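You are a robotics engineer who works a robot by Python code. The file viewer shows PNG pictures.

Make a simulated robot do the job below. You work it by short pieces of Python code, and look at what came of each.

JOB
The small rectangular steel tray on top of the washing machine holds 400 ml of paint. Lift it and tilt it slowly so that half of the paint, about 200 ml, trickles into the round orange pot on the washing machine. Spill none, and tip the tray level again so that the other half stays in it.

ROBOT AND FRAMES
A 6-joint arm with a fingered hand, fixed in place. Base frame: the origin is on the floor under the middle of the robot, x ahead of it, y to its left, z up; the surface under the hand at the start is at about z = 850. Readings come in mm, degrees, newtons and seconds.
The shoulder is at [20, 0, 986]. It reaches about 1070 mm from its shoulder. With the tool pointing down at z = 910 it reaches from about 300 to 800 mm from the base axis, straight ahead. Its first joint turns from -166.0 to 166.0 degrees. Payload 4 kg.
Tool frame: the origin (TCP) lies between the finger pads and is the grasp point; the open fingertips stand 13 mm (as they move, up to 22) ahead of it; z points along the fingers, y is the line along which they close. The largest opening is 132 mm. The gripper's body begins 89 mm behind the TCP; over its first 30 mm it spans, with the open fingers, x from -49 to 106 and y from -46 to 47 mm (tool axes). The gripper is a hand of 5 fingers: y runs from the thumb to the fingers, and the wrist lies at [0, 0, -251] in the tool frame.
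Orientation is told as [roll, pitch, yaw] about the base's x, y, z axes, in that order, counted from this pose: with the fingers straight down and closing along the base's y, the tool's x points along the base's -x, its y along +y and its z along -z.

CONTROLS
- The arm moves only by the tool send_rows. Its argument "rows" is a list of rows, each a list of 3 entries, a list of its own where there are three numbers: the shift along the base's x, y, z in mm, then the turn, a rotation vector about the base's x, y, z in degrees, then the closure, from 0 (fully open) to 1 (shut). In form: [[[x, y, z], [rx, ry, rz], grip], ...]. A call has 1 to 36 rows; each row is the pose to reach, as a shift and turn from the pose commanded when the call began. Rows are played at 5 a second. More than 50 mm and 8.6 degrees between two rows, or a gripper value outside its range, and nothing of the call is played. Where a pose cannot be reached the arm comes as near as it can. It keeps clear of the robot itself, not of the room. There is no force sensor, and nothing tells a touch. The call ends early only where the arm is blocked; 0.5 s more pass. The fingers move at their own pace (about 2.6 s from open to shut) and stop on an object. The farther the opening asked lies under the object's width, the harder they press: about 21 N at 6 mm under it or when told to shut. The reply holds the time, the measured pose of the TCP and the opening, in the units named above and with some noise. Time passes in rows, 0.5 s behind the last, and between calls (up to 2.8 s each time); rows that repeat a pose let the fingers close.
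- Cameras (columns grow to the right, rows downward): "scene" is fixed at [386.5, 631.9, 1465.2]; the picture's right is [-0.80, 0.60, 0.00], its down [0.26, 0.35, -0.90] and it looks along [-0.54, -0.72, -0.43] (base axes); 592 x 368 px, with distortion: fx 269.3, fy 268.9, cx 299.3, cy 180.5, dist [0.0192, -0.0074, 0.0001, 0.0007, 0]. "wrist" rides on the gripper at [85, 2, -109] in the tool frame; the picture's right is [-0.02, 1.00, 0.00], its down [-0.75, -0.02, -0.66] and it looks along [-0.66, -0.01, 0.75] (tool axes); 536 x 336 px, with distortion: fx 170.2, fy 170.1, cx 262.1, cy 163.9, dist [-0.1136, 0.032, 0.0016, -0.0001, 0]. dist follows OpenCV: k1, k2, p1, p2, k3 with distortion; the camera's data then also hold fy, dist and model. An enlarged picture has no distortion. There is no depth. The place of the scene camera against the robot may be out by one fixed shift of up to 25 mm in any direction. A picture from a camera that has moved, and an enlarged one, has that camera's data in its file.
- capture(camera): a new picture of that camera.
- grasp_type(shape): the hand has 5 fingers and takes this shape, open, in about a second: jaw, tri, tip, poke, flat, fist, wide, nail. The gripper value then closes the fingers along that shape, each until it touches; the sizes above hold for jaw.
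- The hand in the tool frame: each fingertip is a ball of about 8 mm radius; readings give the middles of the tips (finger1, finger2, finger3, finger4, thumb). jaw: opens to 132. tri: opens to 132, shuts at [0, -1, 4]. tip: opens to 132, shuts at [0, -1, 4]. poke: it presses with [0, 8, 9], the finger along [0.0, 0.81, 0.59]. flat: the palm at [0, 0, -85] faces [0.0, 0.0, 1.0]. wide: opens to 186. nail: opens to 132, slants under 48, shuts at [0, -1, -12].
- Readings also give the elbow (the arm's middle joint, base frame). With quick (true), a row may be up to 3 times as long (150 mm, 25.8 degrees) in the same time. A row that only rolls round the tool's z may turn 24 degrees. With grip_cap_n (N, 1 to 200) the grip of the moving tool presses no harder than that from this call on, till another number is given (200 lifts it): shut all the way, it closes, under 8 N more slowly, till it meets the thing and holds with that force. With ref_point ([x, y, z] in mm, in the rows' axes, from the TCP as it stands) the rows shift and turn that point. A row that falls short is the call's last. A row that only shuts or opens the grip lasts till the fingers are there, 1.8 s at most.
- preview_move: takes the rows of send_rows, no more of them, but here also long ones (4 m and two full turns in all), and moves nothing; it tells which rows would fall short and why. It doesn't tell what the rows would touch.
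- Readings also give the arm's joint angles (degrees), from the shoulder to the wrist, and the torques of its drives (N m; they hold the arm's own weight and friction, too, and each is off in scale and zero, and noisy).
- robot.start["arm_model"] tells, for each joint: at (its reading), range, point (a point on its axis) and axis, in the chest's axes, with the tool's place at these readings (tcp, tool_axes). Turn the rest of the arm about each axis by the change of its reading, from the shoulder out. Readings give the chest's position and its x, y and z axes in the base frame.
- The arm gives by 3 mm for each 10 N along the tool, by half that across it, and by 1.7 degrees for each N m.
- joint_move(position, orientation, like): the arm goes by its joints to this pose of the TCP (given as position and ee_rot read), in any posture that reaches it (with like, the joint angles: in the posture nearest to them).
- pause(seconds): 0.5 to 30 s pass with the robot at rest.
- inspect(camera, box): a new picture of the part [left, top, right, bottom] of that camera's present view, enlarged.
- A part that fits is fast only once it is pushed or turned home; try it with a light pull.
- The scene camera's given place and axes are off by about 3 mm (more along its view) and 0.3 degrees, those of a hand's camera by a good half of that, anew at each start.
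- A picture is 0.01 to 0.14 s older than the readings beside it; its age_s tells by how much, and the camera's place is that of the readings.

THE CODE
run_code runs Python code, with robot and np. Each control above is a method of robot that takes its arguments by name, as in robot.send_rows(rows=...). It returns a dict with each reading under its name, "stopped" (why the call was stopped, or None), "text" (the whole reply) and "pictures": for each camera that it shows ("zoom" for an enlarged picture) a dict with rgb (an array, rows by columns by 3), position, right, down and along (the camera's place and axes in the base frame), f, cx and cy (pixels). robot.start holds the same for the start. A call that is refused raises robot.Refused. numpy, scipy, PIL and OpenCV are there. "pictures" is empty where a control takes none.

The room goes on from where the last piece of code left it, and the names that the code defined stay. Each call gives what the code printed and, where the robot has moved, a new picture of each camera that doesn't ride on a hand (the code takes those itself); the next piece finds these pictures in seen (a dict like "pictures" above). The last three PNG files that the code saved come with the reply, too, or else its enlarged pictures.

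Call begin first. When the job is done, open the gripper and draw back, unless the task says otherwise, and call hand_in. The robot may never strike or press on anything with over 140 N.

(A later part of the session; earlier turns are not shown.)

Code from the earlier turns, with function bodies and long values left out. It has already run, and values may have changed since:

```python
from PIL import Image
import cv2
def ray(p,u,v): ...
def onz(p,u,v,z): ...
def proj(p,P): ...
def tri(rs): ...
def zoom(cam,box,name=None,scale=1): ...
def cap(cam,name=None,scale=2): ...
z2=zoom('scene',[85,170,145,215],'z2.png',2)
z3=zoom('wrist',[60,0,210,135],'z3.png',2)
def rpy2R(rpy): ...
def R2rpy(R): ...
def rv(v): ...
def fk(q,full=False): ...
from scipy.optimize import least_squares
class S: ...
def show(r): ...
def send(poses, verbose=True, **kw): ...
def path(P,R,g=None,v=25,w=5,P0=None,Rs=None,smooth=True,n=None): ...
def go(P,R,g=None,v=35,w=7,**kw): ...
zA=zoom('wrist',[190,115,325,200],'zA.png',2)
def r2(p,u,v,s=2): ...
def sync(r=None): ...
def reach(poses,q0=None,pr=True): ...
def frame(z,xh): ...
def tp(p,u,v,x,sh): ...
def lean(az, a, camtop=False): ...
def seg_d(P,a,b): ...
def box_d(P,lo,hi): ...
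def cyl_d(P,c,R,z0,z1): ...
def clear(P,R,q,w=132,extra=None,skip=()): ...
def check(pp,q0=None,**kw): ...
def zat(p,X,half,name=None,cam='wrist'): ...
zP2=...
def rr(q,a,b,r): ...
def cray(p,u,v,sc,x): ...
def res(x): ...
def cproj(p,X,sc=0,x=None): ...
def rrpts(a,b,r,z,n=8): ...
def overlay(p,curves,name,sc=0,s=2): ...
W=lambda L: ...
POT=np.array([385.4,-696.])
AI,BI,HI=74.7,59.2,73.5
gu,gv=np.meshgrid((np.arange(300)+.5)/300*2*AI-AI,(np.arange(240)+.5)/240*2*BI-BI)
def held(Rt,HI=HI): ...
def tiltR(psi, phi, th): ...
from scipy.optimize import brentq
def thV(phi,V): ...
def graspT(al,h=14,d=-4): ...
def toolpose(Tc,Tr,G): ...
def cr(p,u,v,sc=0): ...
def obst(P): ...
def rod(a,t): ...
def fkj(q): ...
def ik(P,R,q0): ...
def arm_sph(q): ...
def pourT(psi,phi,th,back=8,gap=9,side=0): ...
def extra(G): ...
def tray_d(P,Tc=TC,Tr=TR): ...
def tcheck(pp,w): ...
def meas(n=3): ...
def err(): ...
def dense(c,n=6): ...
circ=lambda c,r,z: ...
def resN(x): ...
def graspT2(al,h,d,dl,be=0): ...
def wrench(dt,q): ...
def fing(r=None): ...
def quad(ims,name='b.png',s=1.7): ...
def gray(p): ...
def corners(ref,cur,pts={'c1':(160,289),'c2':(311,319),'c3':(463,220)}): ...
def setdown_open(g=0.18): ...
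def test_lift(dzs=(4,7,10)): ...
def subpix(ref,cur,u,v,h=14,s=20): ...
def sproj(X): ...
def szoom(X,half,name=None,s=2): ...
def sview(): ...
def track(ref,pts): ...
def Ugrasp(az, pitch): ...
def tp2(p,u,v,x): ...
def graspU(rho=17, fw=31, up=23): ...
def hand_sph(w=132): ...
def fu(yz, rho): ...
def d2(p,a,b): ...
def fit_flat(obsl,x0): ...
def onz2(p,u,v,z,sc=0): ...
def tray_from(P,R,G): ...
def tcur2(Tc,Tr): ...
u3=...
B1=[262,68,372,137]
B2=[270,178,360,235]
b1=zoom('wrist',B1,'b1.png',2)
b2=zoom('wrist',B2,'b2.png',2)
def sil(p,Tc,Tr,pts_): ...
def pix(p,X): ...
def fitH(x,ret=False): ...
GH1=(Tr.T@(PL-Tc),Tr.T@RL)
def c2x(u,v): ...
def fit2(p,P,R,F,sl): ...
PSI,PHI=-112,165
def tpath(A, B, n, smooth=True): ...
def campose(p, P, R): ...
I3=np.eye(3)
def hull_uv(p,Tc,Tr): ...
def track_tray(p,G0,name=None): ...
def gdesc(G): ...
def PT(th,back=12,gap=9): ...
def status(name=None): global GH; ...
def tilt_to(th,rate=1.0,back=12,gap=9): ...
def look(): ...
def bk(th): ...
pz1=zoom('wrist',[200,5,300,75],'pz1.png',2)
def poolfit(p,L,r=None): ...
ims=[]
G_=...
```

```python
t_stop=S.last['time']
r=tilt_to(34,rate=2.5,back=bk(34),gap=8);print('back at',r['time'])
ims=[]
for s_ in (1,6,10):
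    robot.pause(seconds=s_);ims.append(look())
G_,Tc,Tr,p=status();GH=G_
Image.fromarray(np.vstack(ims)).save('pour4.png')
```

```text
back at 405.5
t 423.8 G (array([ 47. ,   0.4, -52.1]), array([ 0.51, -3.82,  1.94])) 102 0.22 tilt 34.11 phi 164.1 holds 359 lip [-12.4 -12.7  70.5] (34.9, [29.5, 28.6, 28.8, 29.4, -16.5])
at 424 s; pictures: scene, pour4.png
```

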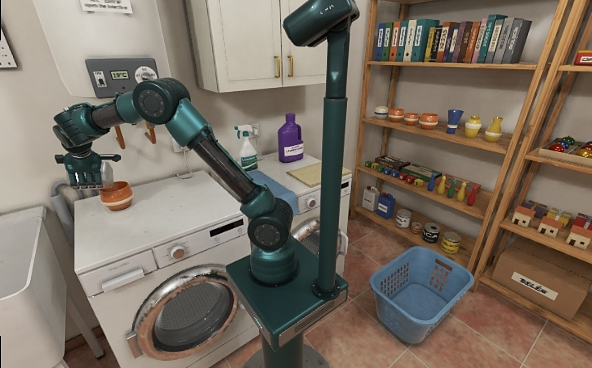

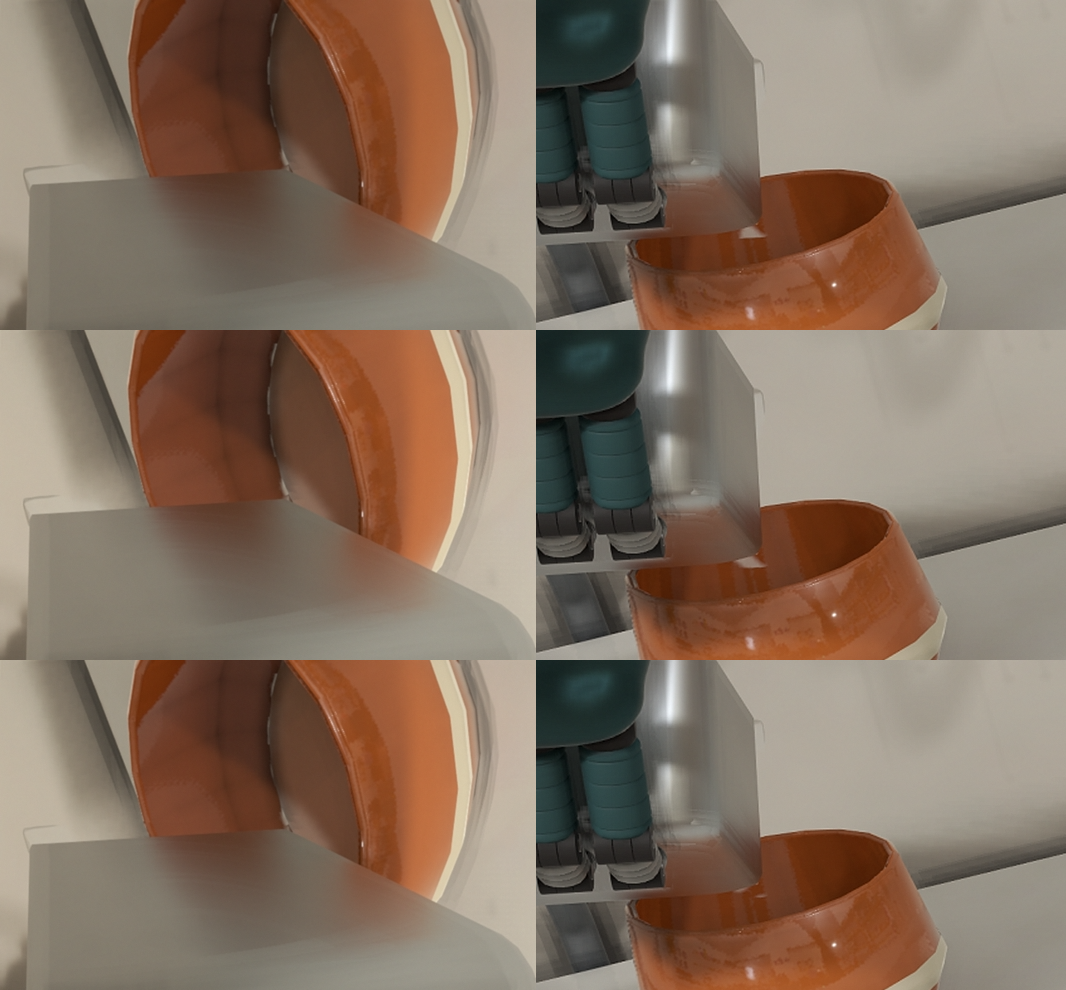

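```python
A=tray_from(S.P,S.R,GH);B=PT(17,back=-8,gap=12);C=PT(0.01,back=0,gap=16)
EX=extra(GH)
pp=[(*toolpose(*PT(th,back=bk(th)*1.0,gap=8+(34-th)/34*8),GH),1.0) for th in 34*(1+np.cos(np.pi*np.arange(1,37)/36))/2+1e-3]
if check(pp,w=44,extra=EX,skip=('pot',)):
    send(pp);robot.pause(seconds=5);G_,Tc,Tr,p=status('tl.png');GH=G_
    b3=zoom('wrist',B1,'b3.png',2);b4=zoom('wrist',B2,'b4.png',2)
```

```text
min margin 26.2 end [  29.83   41.66    0.     99.23   57.76   -3.74 -135.5 ]
{'panel': 78, 'pipeL': 83, 'top': 88, 'knobs': 95, 'boiler': 95}
t 431.1 pos [452.7, -575.9, 983.7] rot [-67.8, 0.2, -5.1] w 34.6 stop None
  q [29.9, 41.6, 0.0, 99.0, 57.5, -3.4, -135.5] tq [0.61, -31.49, -1.5, -8.37, 3.17, -1.69, 0.07]
t 437.2 G (array([ 44.9,   0.5, -52.1]), array([ 0.39, -4.66,  1.7 ])) 98 0.23 tilt 0.58 phi 13.8 holds 1285 lip [-5.8  9.  92.8] (34.6, [29.1, 28.6, 28.8, 29.4, -16.5])
at 437 s; pictures: scene, tl.png, b3.png, b4.png
```

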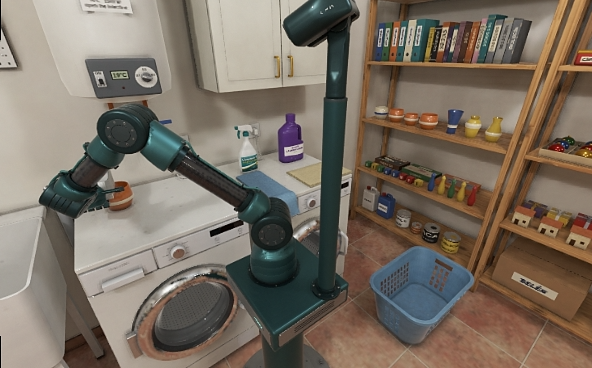

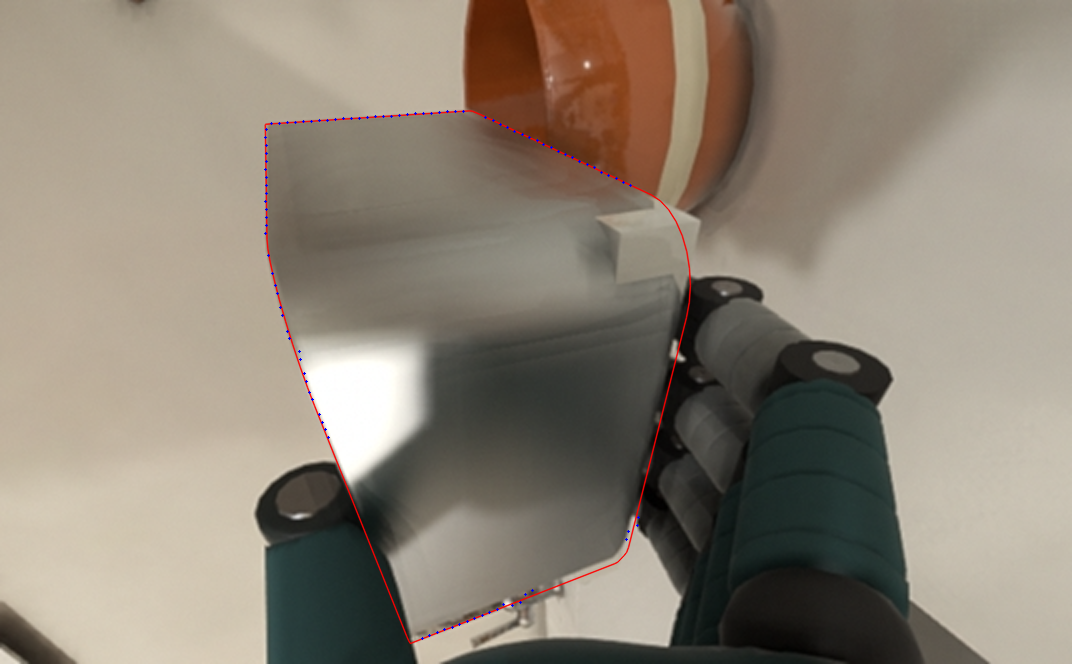

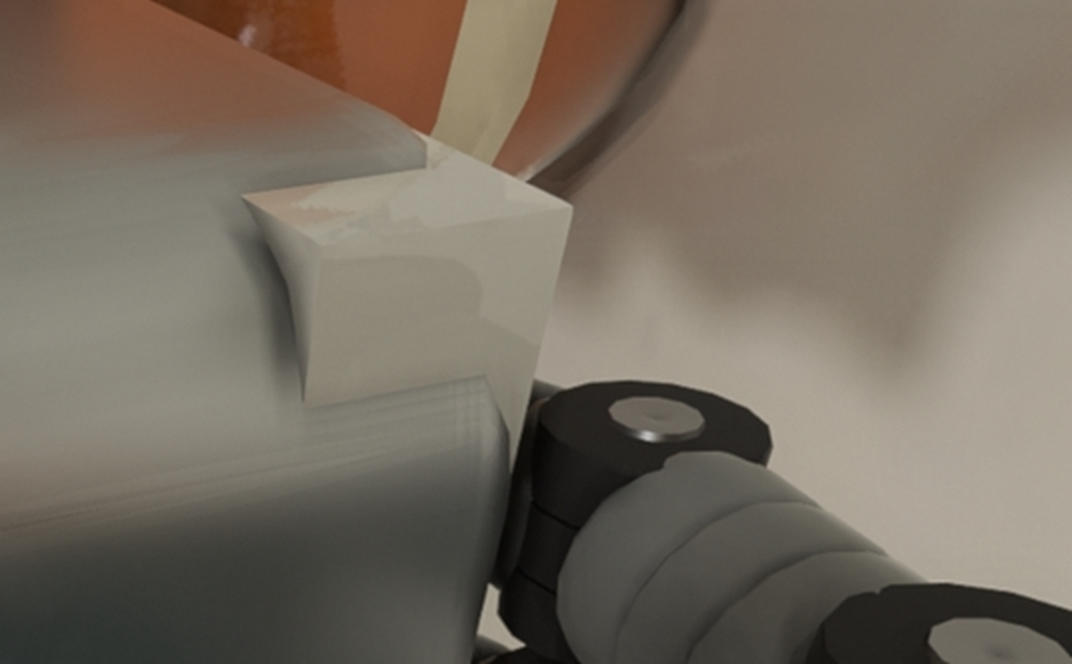

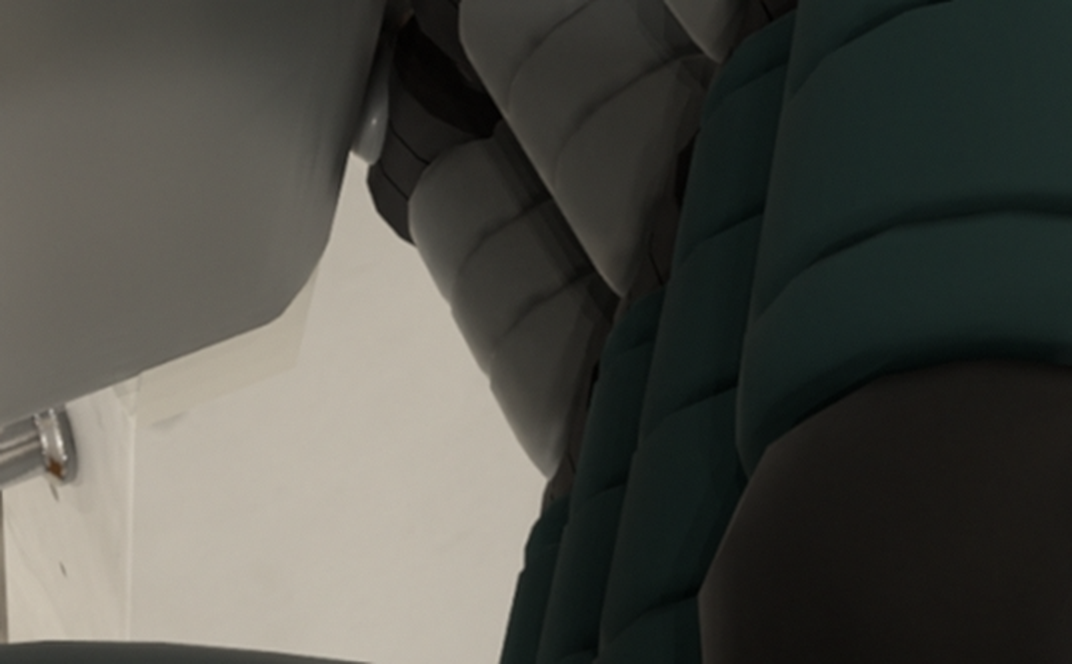

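```python
def tray_ray(p,G_,u,v):
    pc=campose(p,np.zeros(3),I3);Tc,Tr=tray_from(np.zeros(3),I3,G_);o,d=cr(pc,u,v)
    return Tr.T@(o-Tc),Tr.T@d
def at_corner(p,G_,u,v,c):
    o,d=tray_ray(p,G_,u,v);t=(np.array(c)-o[:2])@d[:2]/(d[:2]@d[:2]);return o+d*t
def at_wall(p,G_,u,v):
    o,d=tray_ray(p,G_,u,v)
    for t in np.arange(30,250,.05):
        X=o+d*t
        if rr(X[:2],77,62.2,20)<0: return X
Gref=track_tray(u3,GH1)[0]
print('ref top',at_corner(b1,Gref,170,271,[74.7,59.2]),'bot',at_corner(b1,Gref,534,217,[74.7,59.2]),at_wall(b1,Gref,120,233),at_wall(b1,Gref,163,397))
print('ref far',at_corner(b2,Gref,46,476,[74.7,-59.2]),at_corner(b2,Gref,291,392,[74.7,-59.2]))
print('now top',at_corner(b3,G_,322,247,[74.7,59.2]),'bot',at_corner(b3,G_,572,207,[74.7,59.2]),at_wall(b3,G_,244,196),at_wall(b3,G_,305,405))
print('now far',at_corner(b4,G_,137,417,[74.7,-59.2]),at_corner(b4,G_,297,366,[74.7,-59.2]))
tilt_to(0.01,back=5,gap=16);robot.pause(seconds=20);G_,Tc,Tr,p=status();GH=G_;print(Tr[2]*57.3)
b5=zoom('wrist',B1,'b5.png',2);b6=zoom('wrist',B2,'b6.png',2);G5=G_;Tr5=Tr
```

```text
ref top [ 74.45  59.87 -50.72] bot [ 74.47  59.83 -74.33] [ 66.77  59.63 -50.99] [ 74.1   52.56 -50.81]
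ref far [ 74.6  -59.15 -50.55] [ 74.79 -59.25 -74.16]
now top [ 74.06  60.79 -56.95] bot [ 74.06  60.79 -73.93] [ 64.53  60.71 -57.32] [ 74.47  51.86 -56.93]
now far [ 72.91 -58.32 -59.14] [ 73.76 -58.75 -74.93]
t 459.4 G (array([ 44.4,   0.5, -52.1]), array([ 0.42, -4.69,  1.71])) 98 0.28 tilt 0.25 phi 38.7 holds 1293 lip [-4.   7.7 92.4] (34.6, [29.1, 28.6, 28.8, 29.4, -16.5])
[-0.2  -0.16 57.3 ]
at 459 s; pictures: scene, b5.png, b6.png
```

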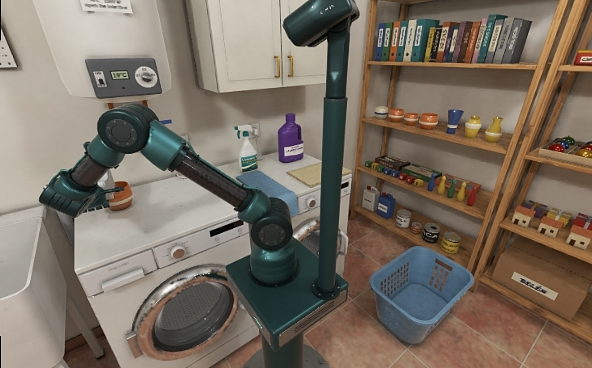

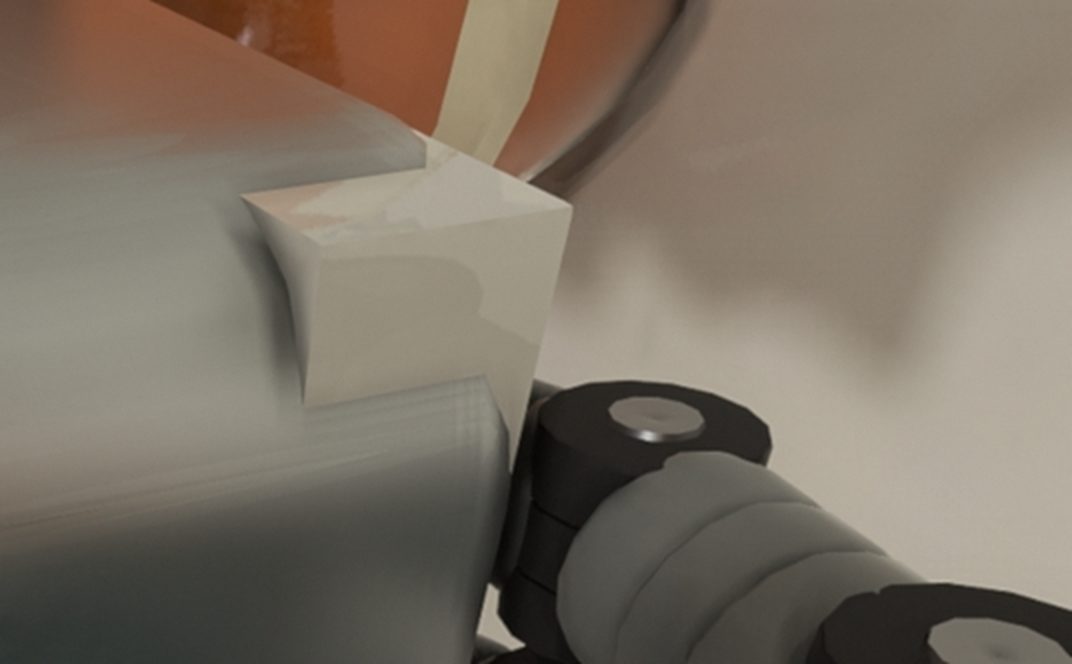

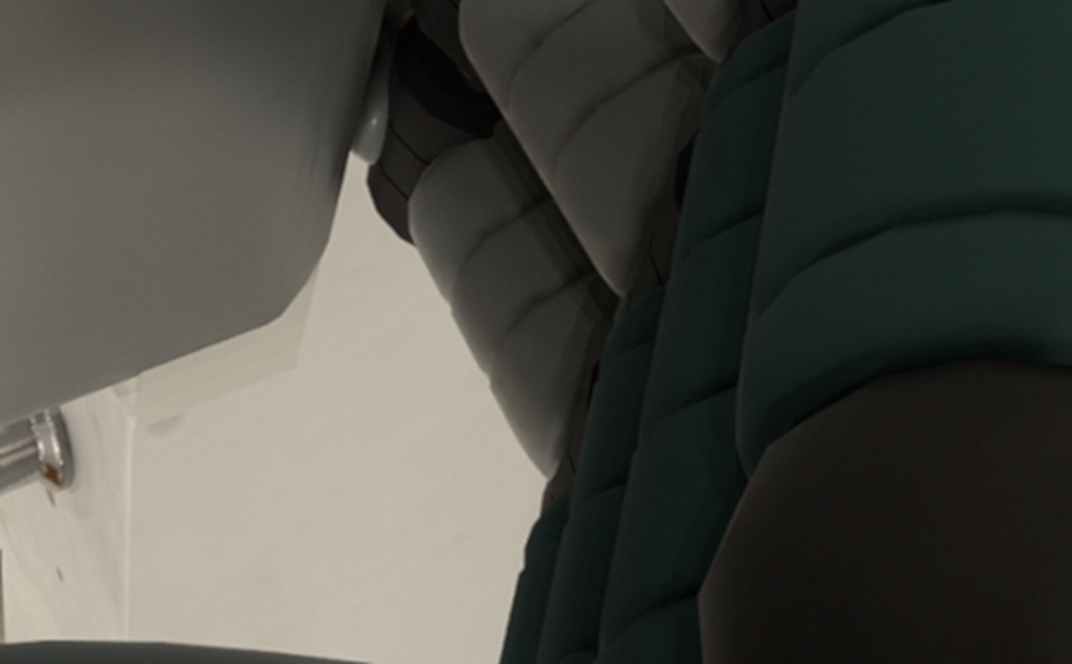

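```python
def circfit(obsl,x0):
    def f(x): return [np.linalg.norm(onz2(p,u,v,x[0],sc)[:2]-POT)-x[1] for p,L,sc in obsl for u,v in L]
    s=least_squares(f,x0);return s.x.round(1),np.round(s.fun,1)
print('floor',circfit([(zP2,[(570,308),(640,330),(690,400),(693,440),(670,505),(620,540),(500,328),(458,400),(456,440),(480,495)],0),(z3,[(572,432),(585,465),(615,495),(650,514)],0),(pz1,[(515,200),(518,270),(535,345),(565,410),(600,465)],0)],[853,37]))
print('crease',circfit([(pz1,[(315,100),(308,170),(311,240),(322,320),(345,400)],0),(z3,[(487,430),(500,480),(540,525),(600,562),(640,585)],0),(zA,[(790,503),(850,497),(900,475)],0)],[890,58]))
ax=POT
for u,v in [(505,668),(430,590),(365,540),(352,495),(343,420),(868,560),(880,480),(899,400),(850,290)]:
    o,d=cr(z2,u,v,1);t=(ax-o[:2])@d[:2]/(d[:2]@d[:2]);X=o+d*t;print(u,v,X[2].round(1),np.linalg.norm(X[:2]-ax).round(1))
pp=[(*toolpose(*PT(th,back=bk(th)*1.0,gap=8+(34-th)/34*8),GH),1.0) for th in 36*(1-np.cos(np.pi*np.arange(1,37)/36))/2+1e-3]
send(pp,verbose=False);G_,Tc,Tr,p=status();GH=G_
PB=[205,0,305,72]
pz2=zoom('wrist',PB,'pz2.png',2)
```

```text
floor (array([848.6,  38.9]), array([ 0.3, -0.3, -0. ,  0.1,  1.4,  1. ,  1.4, -0.5, -0.6, -1.3, -1.6,
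       -1.4, -3. , -3.1,  1.8,  1.6,  1.4,  1. ,  2. ]))
crease (array([889. ,  56.7]), array([ 1.6,  1.8,  1.6,  1.8,  1.5, -3.1, -1. , -3.3, -4.9,  2.8, -2.4,
        0.7,  2.9]))
505 668 841.2 42.7
430 590 868.9 52.1
365 540 887.7 61.3
352 495 900.7 60.5
343 420 921.3 56.9
868 560 843.0 42.7
880 480 865.6 51.0
899 400 887.6 60.8
850 290 922.2 57.4
t 467.6 G (array([ 47.3,   0.7, -51.9]), array([ 0.06, -4.34,  2.44])) 104 0.29 tilt 36.01 phi 166.5 holds 340 lip [-14.9 -15.1  68.2] (34.6, [29.1, 28.6, 28.8, 29.4, -16.5])
at 468 s; pictures: scene, pz2.png
```

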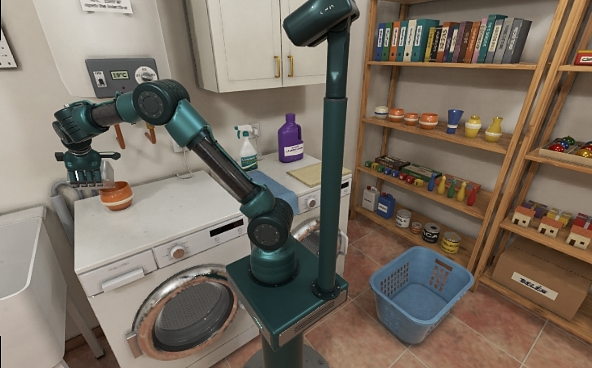

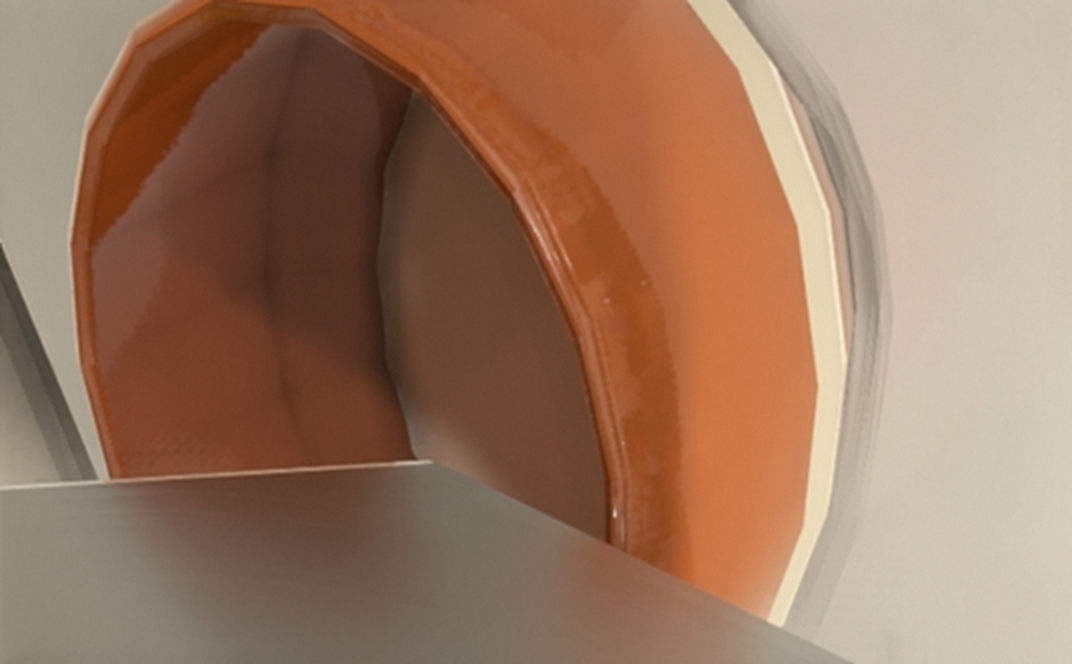

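```python
def rin(z): return np.interp(z,[852,888.5,921,943.7],[39.5,57.3,53.8,50.2])
def potvol(z,z0=852):
    zz=np.linspace(z0,z,200);return np.trapezoid(np.pi*rin(zz)**2,zz)/1000*0.985
def poolread(p,rim,edge,crease=()):
    s=least_squares(lambda c:[np.linalg.norm(onz2(p,u,v,943.2)[:2]-c)-53.3 for u,v in rim],POT);c=s.x
    def zz(u,v): return brentq(lambda z:np.linalg.norm(onz2(p,u,v,z)[:2]-c)-rin(z)*0.993,845,915)
    zs=np.array([zz(u,v) for u,v in edge]);print('centre',c-POT,s.fun.round(1),'pool z',zs.round(1),'ml',round(potvol(zs.mean())),'crease',np.round([zz(u,v) for u,v in crease],1))
poolread(pz2,[(135,25),(86,130),(70,245),(78,370),(105,478),(420,70),(522,185),(592,335),(625,490)],[(412,95),(385,175),(378,265),(388,365),(412,455)],[(272,150),(268,270),(285,390)])
poolread(pz1,[(130,72),(112,200),(120,325),(147,425),(490,35),(582,145),(655,285),(690,430)],[(527,150),(528,200),(537,270),(555,340),(590,415)],[(308,170),(311,240),(322,320)])
print([(z,round(potvol(z))) for z in (870,874,878,880,882,884)])
```

```text
centre [-0.24 -0.15] [ 0.7 -0.2 -0.4  0.3  0.8 -0.8  0.2  0.5  0.6] pool z [869.7 869.9 869.6 869.7 870.4] ml 107 crease [891.9 891.2 891.4]
Traceback (most recent call last):
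  File "code80", line 9, in <module>
    poolread(pz1,[(130,72),(112,200),(120,325),(147,425),(490,35),(582,145),(655,285),(690,430)],[(527,150),(528,200),(537,270),(555,340),(590,415)],[(308,170),(311,240),(322,320)])
    ~~~~~~~~^^^^^^^^^^^^^^^^^^^^^^^^^^^^^^^^^^^^^^^^^^^^^^^^^^^^^^^^^^^^^^^^^^^^^^^^^^^^^^^^^^^^^^^^^^^^^^^^^^^^^^^^^^^^^^^^^^^^^^^^^^^^^^^^^^^^^^^^^^^^^^^^^^^^^^^^^^^^^^^^^^^^^^^^^
  File "code80", line 7, in poolread
    zs=np.array([zz(u,v) for u,v in edge]);print('centre',c-POT,s.fun.round(1),'pool z',zs.round(1),'ml',round(potvol(zs.mean())),'crease',np.round([zz(u,v) for u,v in crease],1))
                 ~~^^^^^
  File "code80", line 6, in zz
    def zz(u,v): return brentq(lambda z:np.linalg.norm(onz2(p,u,v,z)[:2]-c)-rin(z)*0.993,845,915)
                        ~~~~~~^^^^^^^^^^^^^^^^^^^^^^^^^^^^^^^^^^^^^^^^^^^^^^^^^^^^^^^^^^^^^^^^^^^
ValueError: f(a) and f(b) must have different signs
at 468 s; pictures: none, as the robot has not moved
```

```python
LIPB=[168,28,258,84]
lips=[];info=[]
def lipstep(th):
    global GH
    tilt_to(th,rate=0.8,back=bk(th),gap=8);robot.pause(seconds=1.5);G_,Tc,Tr,p=status();GH=G_
    im=zoom('wrist',LIPB)['rgb'][90:260,20:400].copy();im=np.clip((im.astype(float)-90)*2.2+60,0,255).astype(np.uint8)
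    cv2.putText(im,'%.1f  %.0f'%(np.degrees(np.arccos(Tr[2,2])),held(Tr)),(100,160),0,.6,(0,0,255),2);lips.append(im)
for th in (37.3,38.2,39.1,40,40.9,41.8): lipstep(th)
Image.fromarray(np.vstack([np.hstack(lips[i:i+2]) for i in (0,2,4)])).resize((1292,867),Image.LANCZOS).save('lips1.png')
```

```text
t 472.0 G (array([ 47.3,   0.6, -51.9]), array([ 0.09, -4.34,  2.47])) 104 0.26 tilt 37.26 phi 165.0 holds 312 lip [-14.3 -14.2  68.6] (34.8, [29.1, 28.6, 28.8, 29.4, -16.5])
t 476.0 G (array([ 47.3,   0.6, -51.9]), array([ 0.07, -4.35,  2.49])) 104 0.27 tilt 37.85 phi 165.1 holds 303 lip [-14.4 -15.1  70. ] (34.8, [29.1, 28.6, 28.8, 29.4, -16.5])
t 480.0 G (array([ 47.4,   0.6, -52. ]), array([ 0.19, -4.35,  2.45])) 104 0.27 tilt 38.83 phi 164.6 holds 287 lip [-14.1 -15.2  68.4] (34.8, [29.1, 28.6, 28.8, 29.4, -16.5])
t 483.9 G (array([ 47.4,   0.6, -51.9]), array([ 0.08, -4.38,  2.54])) 104 0.25 tilt 39.82 phi 165.2 holds 276 lip [-15.4 -16.2  66.4] (34.8, [29.1, 28.6, 28.8, 29.4, -16.5])
t 488.0 G (array([ 47.1,   0.5, -52.2]), array([ 0.42, -4.49,  2.65])) 104 0.26 tilt 40.95 phi 164.7 holds 259 lip [-15.9 -15.8  66.2] (34.8, [29.1, 28.6, 28.8, 29.4, -16.5])
t 492.1 G (array([ 47.2,   0.5, -52.1]), array([ 0.31, -4.6 ,  2.65])) 103 0.27 tilt 41.84 phi 165.3 holds 251 lip [-14.7 -15.8  65.3] (34.8, [29.1, 28.6, 28.8, 29.4, -16.5])
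at 492 s; pictures: scene, lips1.png
```

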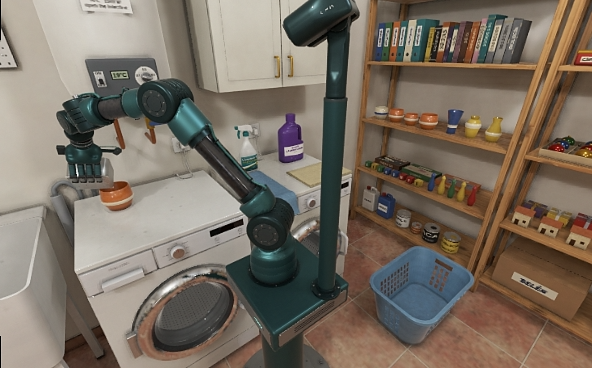

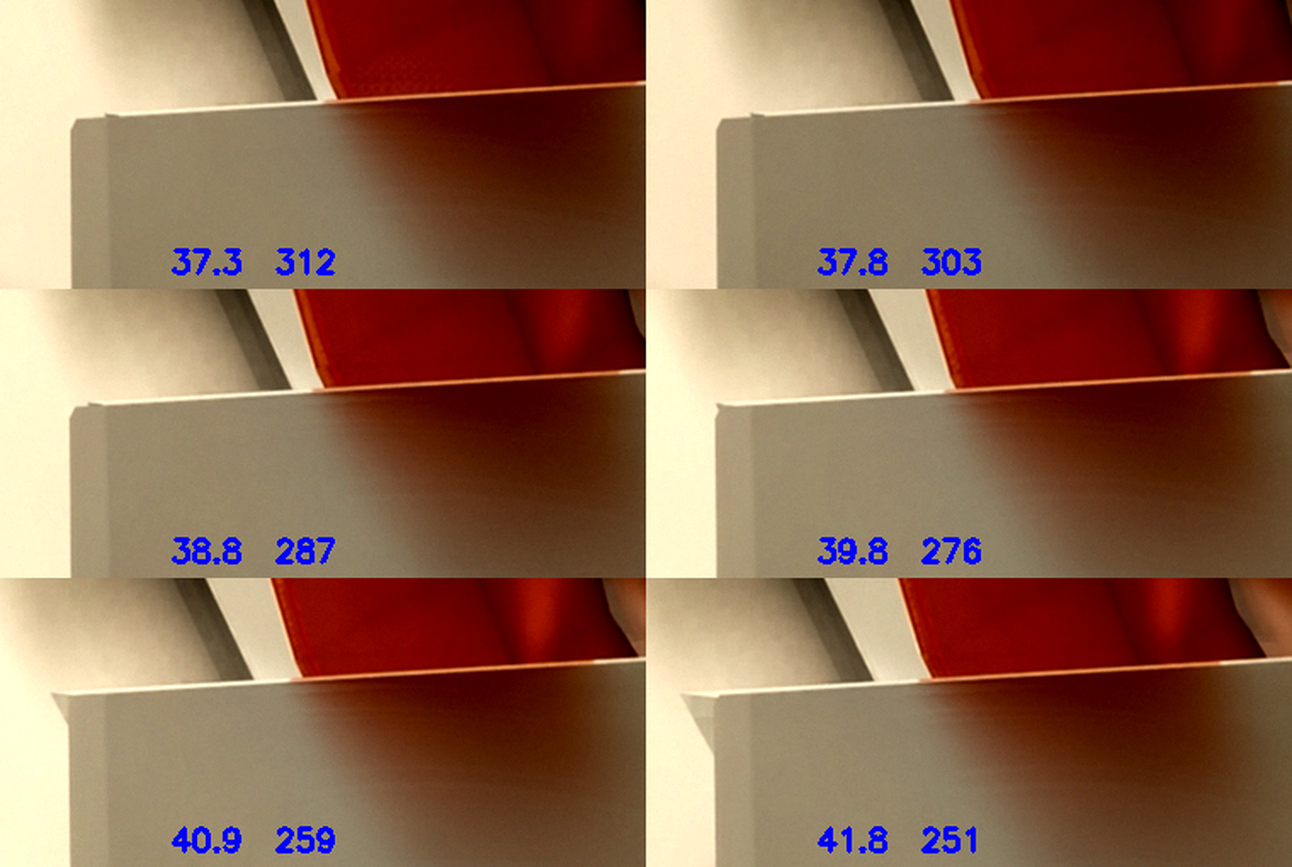

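```python
ims=[]
for th in (43,44.2,45.4):
    tilt_to(th,rate=0.6,back=bk(th),gap=8);robot.pause(seconds=1);G_,Tc,Tr,p=status();GH=G_;ims.append(look())
Image.fromarray(np.vstack(ims)).save('pour5.png')
```

```text
t 496.8 G (array([ 47.2,   0.5, -52.3]), array([ 0.4 , -4.82,  2.7 ])) 103 0.28 tilt 42.70 phi 165.0 holds 238 lip [-14.9 -16.8  65.5] (34.8, [29.1, 28.6, 28.8, 29.4, -16.5])
t 501.8 G (array([ 47.4,   0.4, -52.2]), array([ 0.21, -5.11,  2.76])) 101 0.26 tilt 43.79 phi 165.0 holds 226 lip [-15.7 -17.3  63.4] (34.8, [29.1, 28.6, 28.8, 28.1, -16.5])
t 507.0 G (array([ 47.1,   0.3, -52.6]), array([ 0.81, -4.74,  2.68])) 103 0.31 tilt 45.60 phi 164.6 holds 204 lip [-16.2 -18.2  61.4] (34.8, [29.1, 28.6, 28.8, 28.1, -16.5])
at 507 s; pictures: scene, pour5.png
```

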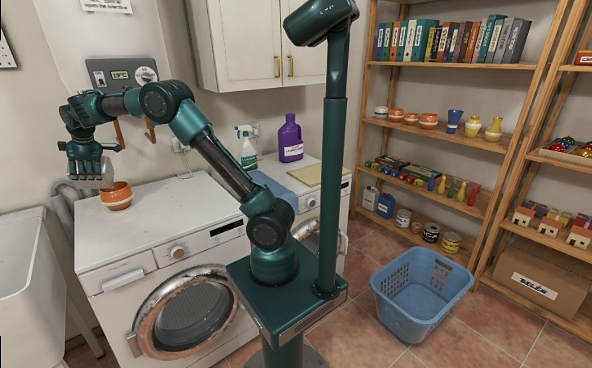

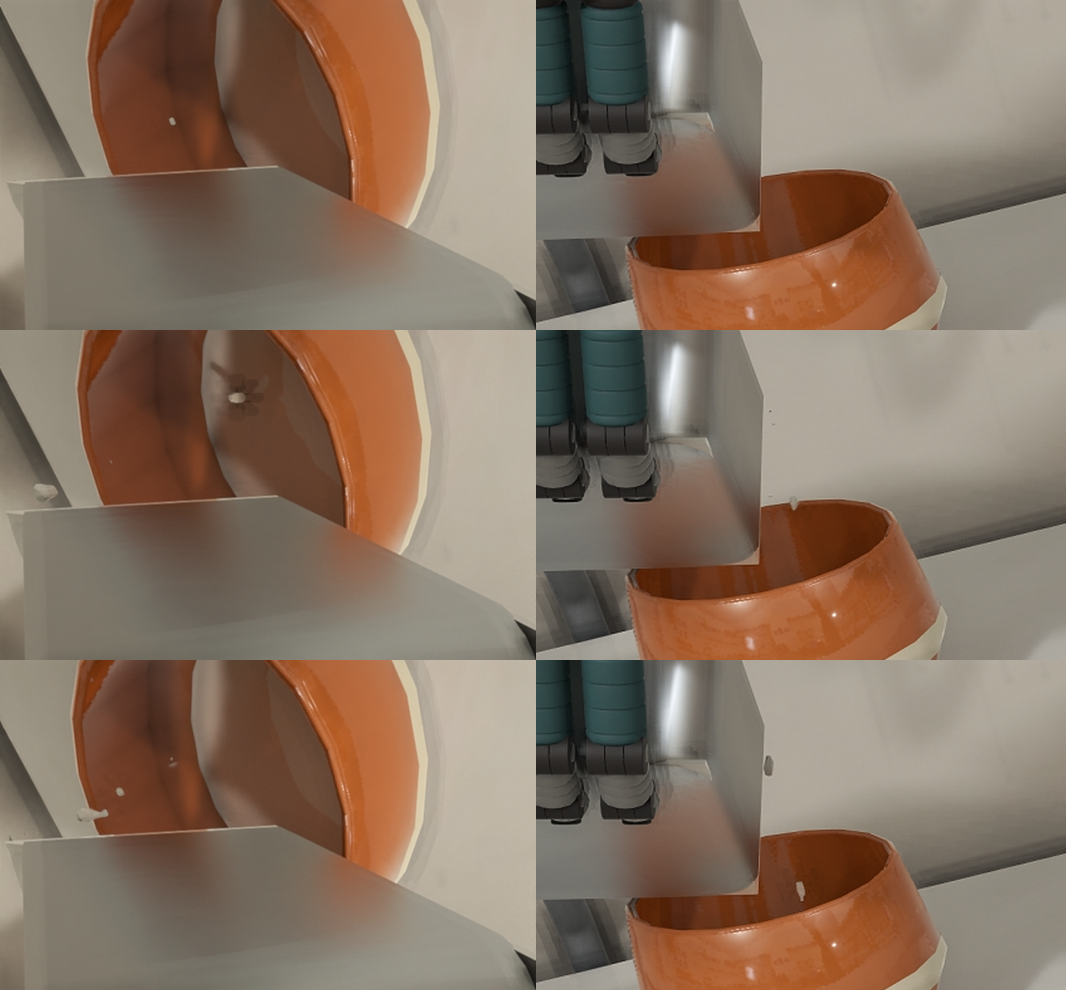

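```python
def PT(th,back=12,gap=9): return pourT(PSI,PHI,th,back=back,gap=gap,side=-3)
def bk(th): return -76*np.sin(np.radians(th))/2+12
def vol_from(Tr,zc):
    n=Tr[2];lvl=n@[-AI,BI,zc];h=(lvl-n[0]*gu-n[1]*gv)/n[2]+HI
    return np.clip(h,0,200).mean()*4*AI*BI/1000
SPB=[168,40,228,78]
def spike(name=None):
    global GH
    G_,Tc,Tr,p=status();GH=G_;s_=zoom('wrist',SPB)
    im=cv2.resize(s_['rgb'],None,fx=2,fy=2,interpolation=cv2.INTER_CUBIC);im=np.clip((im.astype(float)-110)*2.2+90,0,255).astype(np.uint8)
    pc=campose(s_,np.zeros(3),I3);T0,R0_=tray_from(np.zeros(3),I3,G_)
    for z in range(-10,11,2):
        u,v=pix(pc,T0+R0_@[-AI,BI,z]);cv2.line(im,(int(u),int(v)-70),(int(u),int(v)-20),(255,0,0),1)
        cv2.putText(im,'%.0f'%vol_from(Tr,z),(int(u)-16,int(v)-75-14*((z//2)%2)),0,.45,(0,0,255),1)
    if name: Image.fromarray(im).save(name)
    return im
tilt_to(45.4,rate=0.1,back=bk(45.4),gap=8)
sp=spike('sp1.png')
pz3=zoom('wrist',[195,10,300,85],'pz3.png',2)
```

```text
t 518.5 G (array([ 47.1,   0.3, -52.7]), array([ 0.94, -4.72,  2.59])) 104 0.31 tilt 45.73 phi 164.6 holds 202 lip [ -9.6 -12.7  61.5] (34.1, [29.1, 28.6, 28.8, 28.1, -16.5])
at 520 s; pictures: scene, sp1.png, pz3.png
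```

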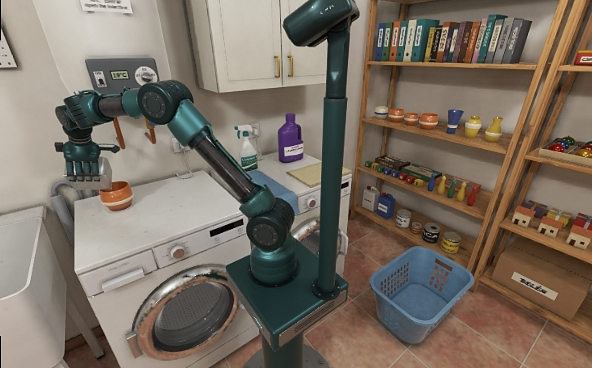

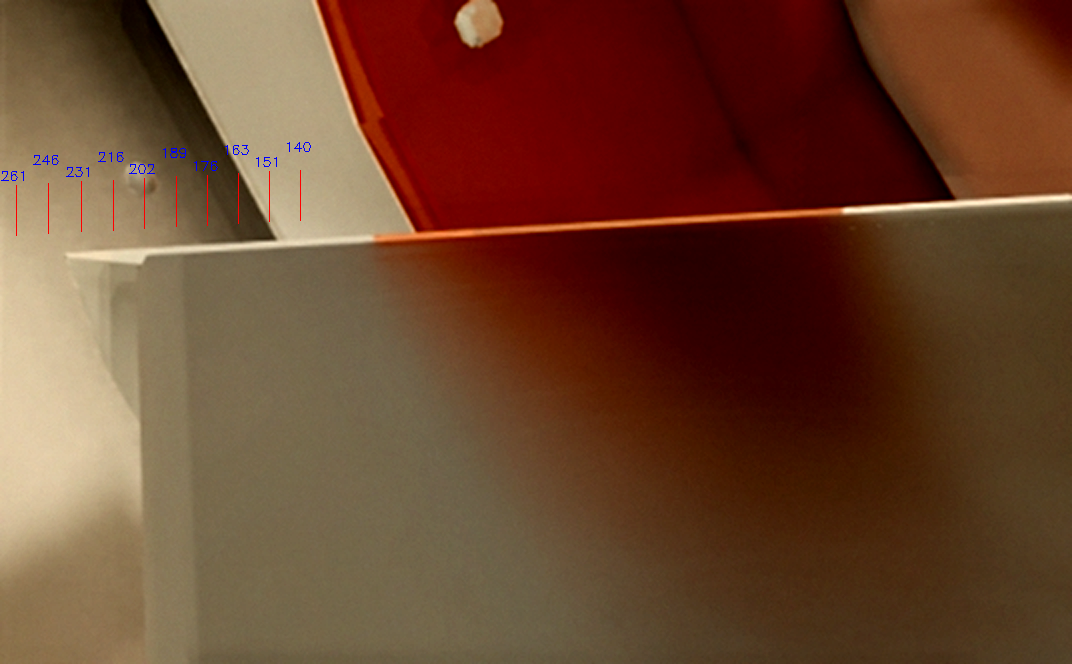

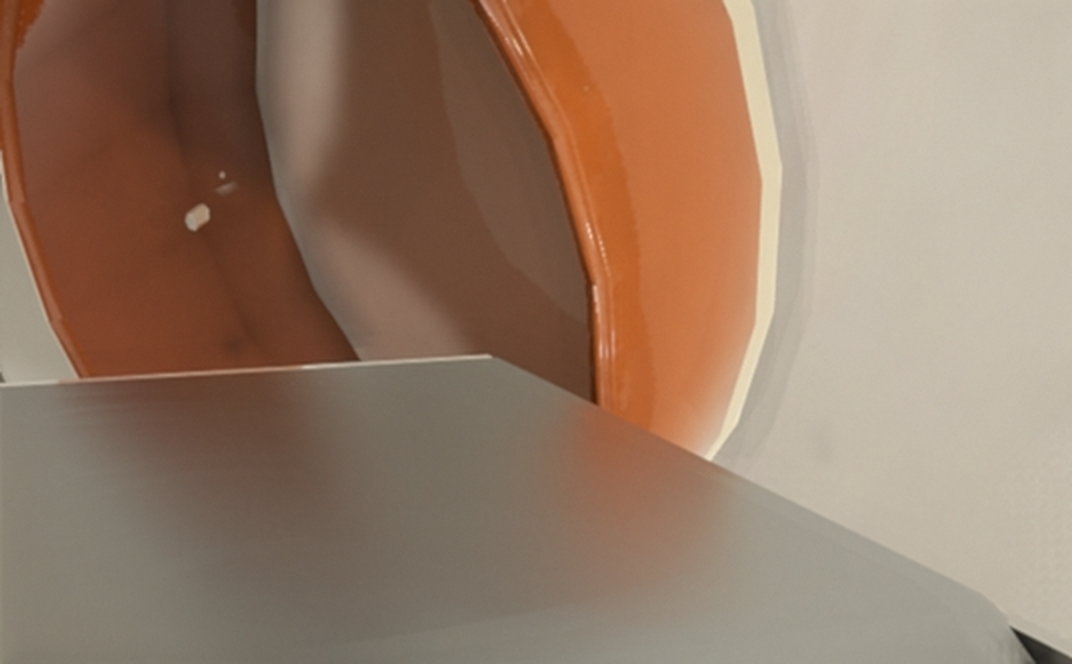

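```python
poolread(pz3,[(2,160),(50,325),(75,378),(497,0),(565,135),(607,285),(612,400)],[(258,20),(259,100),(278,200),(318,295),(355,355)],[(172,100),(200,235)])
tilt_to(47.3,rate=0.5,back=bk(47.3),gap=8);robot.pause(seconds=1)
sp=spike('sp2.png')
PB=[170,0,300,82]
pz4=zoom('wrist',PB,'pz4.png',2)
```

```text
centre [ 1.17 -0.7 ] [-0.1  0.4  0.6  0.3  0.1  0.3  0.2] pool z [874.4 874.6 874.8 874.6 874.8] ml 143 crease [893.  894.2]
t 528.5 G (array([ 47.2,   0.4, -52.5]), array([ 0.56, -4.82,  2.74])) 103 0.34 tilt 47.05 phi 165.5 holds 194 lip [ -8.5 -13.8  62.1] (34.1, [29.1, 28.6, 28.8, 28.1, -16.5])
at 530 s; pictures: scene, sp2.png, pz4.png
```

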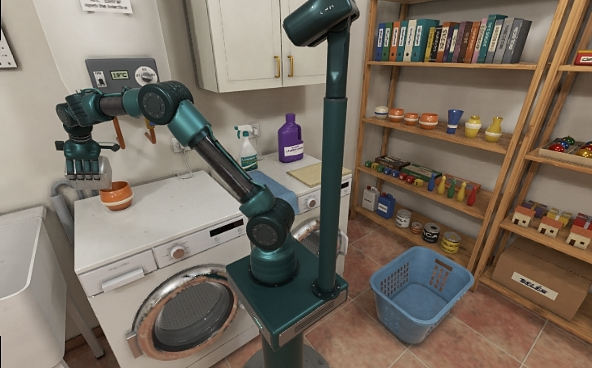

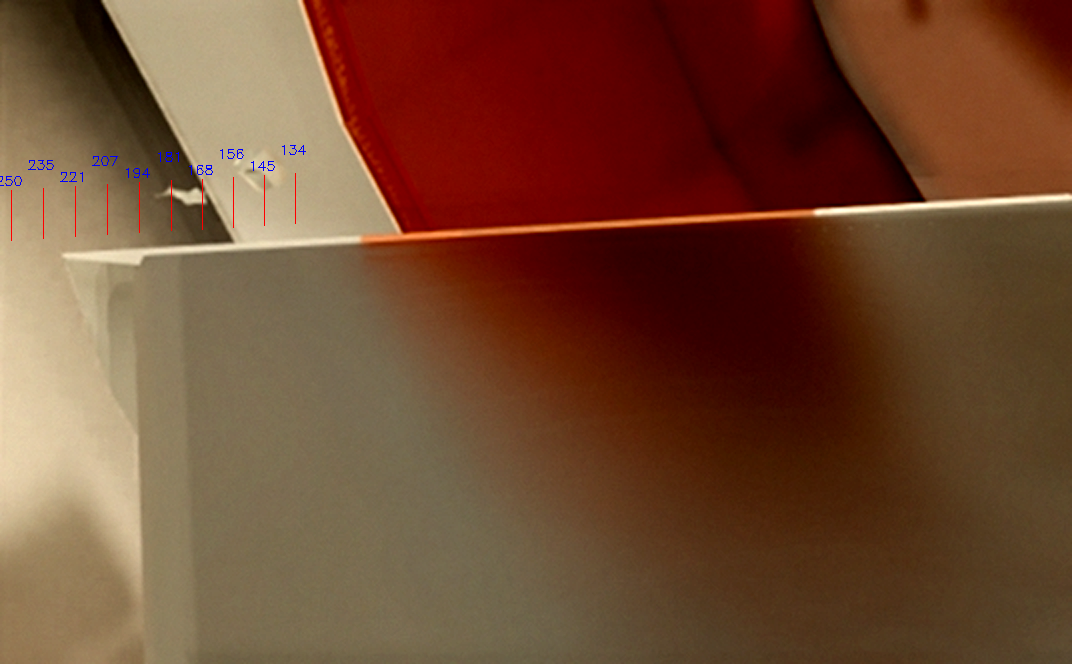

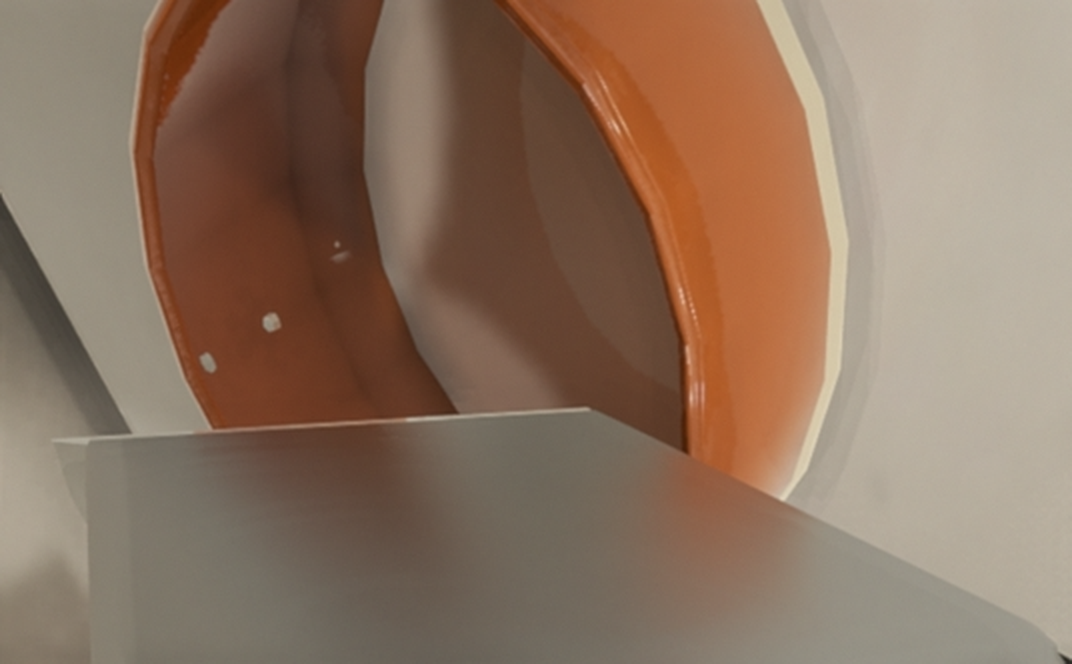

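```python
poolread(pz4,[(148,28),(133,150),(146,265),(187,380),(520,0),(598,75),(665,205),(703,340)],[(383,0),(365,70),(364,165),(384,265),(420,355),(455,410)],[(287,75),(293,190),(320,290)])
def bk(th): return -76*np.sin(np.radians(th))/2+14
tilt_to(49.4,rate=0.5,back=bk(49.4),gap=8);robot.pause(seconds=1)
sp=spike('sp3.png')
pz5=zoom('wrist',PB,'pz5.png',2)
```

```text
centre [-0.89 -0.09] [ 0.3  0.2  0.7  0.2 -1.3  0.5  0.6  1.1] pool z [875.4 875.8 875.7 875.6 875.9 876. ] ml 151 crease [893.8 893.4 892.4]
t 540.0 G (array([ 47.1,   0.4, -52.5]), array([ 0.64, -4.9 ,  2.79])) 103 0.33 tilt 49.31 phi 165.4 holds 171 lip [ -9.7 -13.5  59.6] (34.1, [29.1, 28.6, 28.8, 28.1, -16.5])
at 541 s; pictures: scene, sp3.png, pz5.png
```

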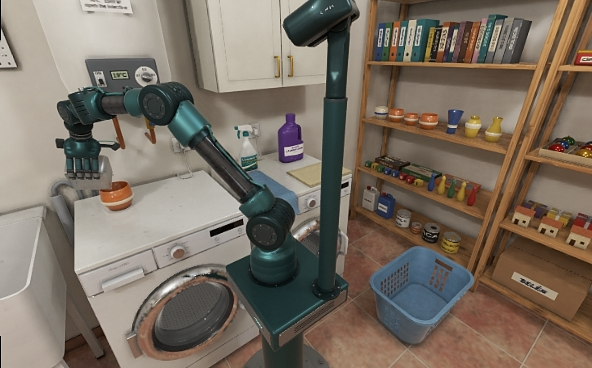

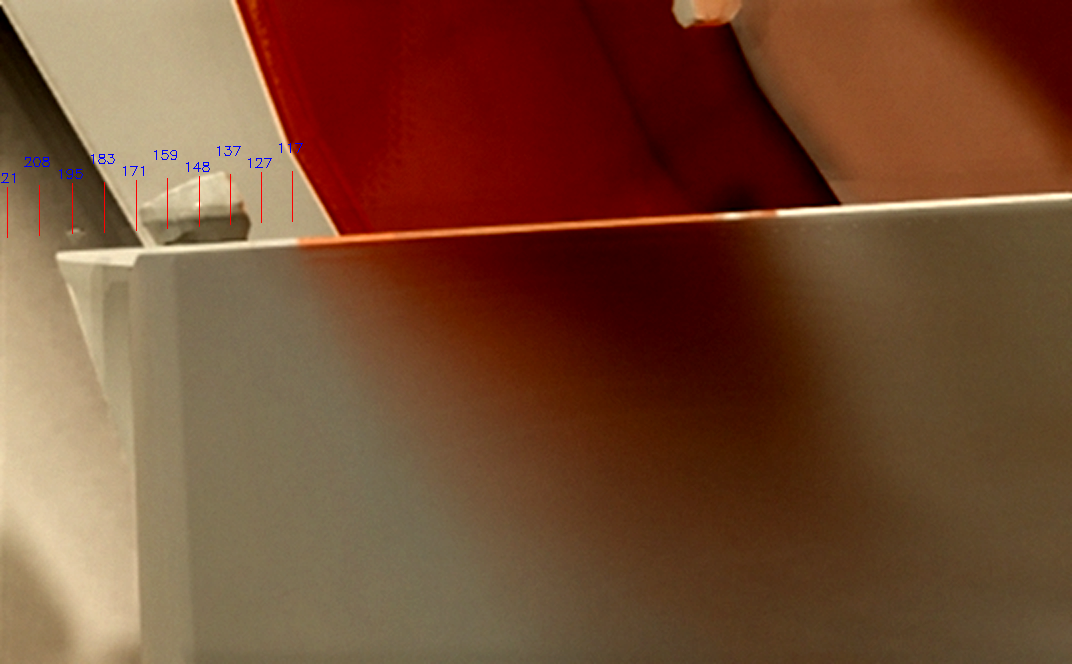

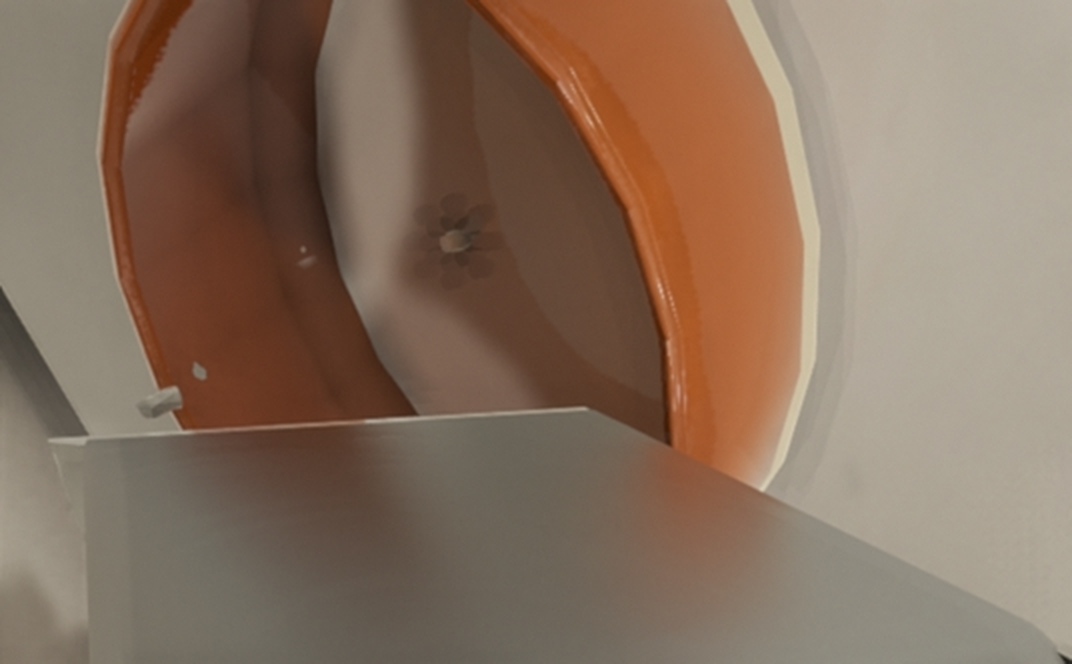

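```python
poolread(pz5,[(112,35),(98,155),(117,275),(160,385),(492,0),(571,72),(641,203),(682,335)],[(333,0),(316,75),(319,175),(340,275),(378,360),(415,412)],[(250,80),(258,195),(290,300)])
r=tilt_to(44.5,rate=2.0,back=bk(44.5),gap=8);robot.pause(seconds=6)
sp=spike('sp4.png')
pz6=zoom('wrist',PB,'pz6.png',2)
```

```text
centre [-0.31  0.68] [ 0.4  0.4  0.2 -0.6 -1.2  0.4  0.1  0.6] pool z [877.3 877.7 877.6 878.2 878.2 877.8] ml 168 crease [893.1 893.1 892. ]
t 553.4 G (array([ 47.1,   0.3, -52.7]), array([ 0.76, -4.93,  2.64])) 103 0.29 tilt 44.81 phi 165.1 holds 215 lip [ -8.4 -10.6  62.1] (34.5, [29.1, 28.6, 28.8, 28.1, -16.5])
at 553 s; pictures: scene, sp4.png, pz6.png
```

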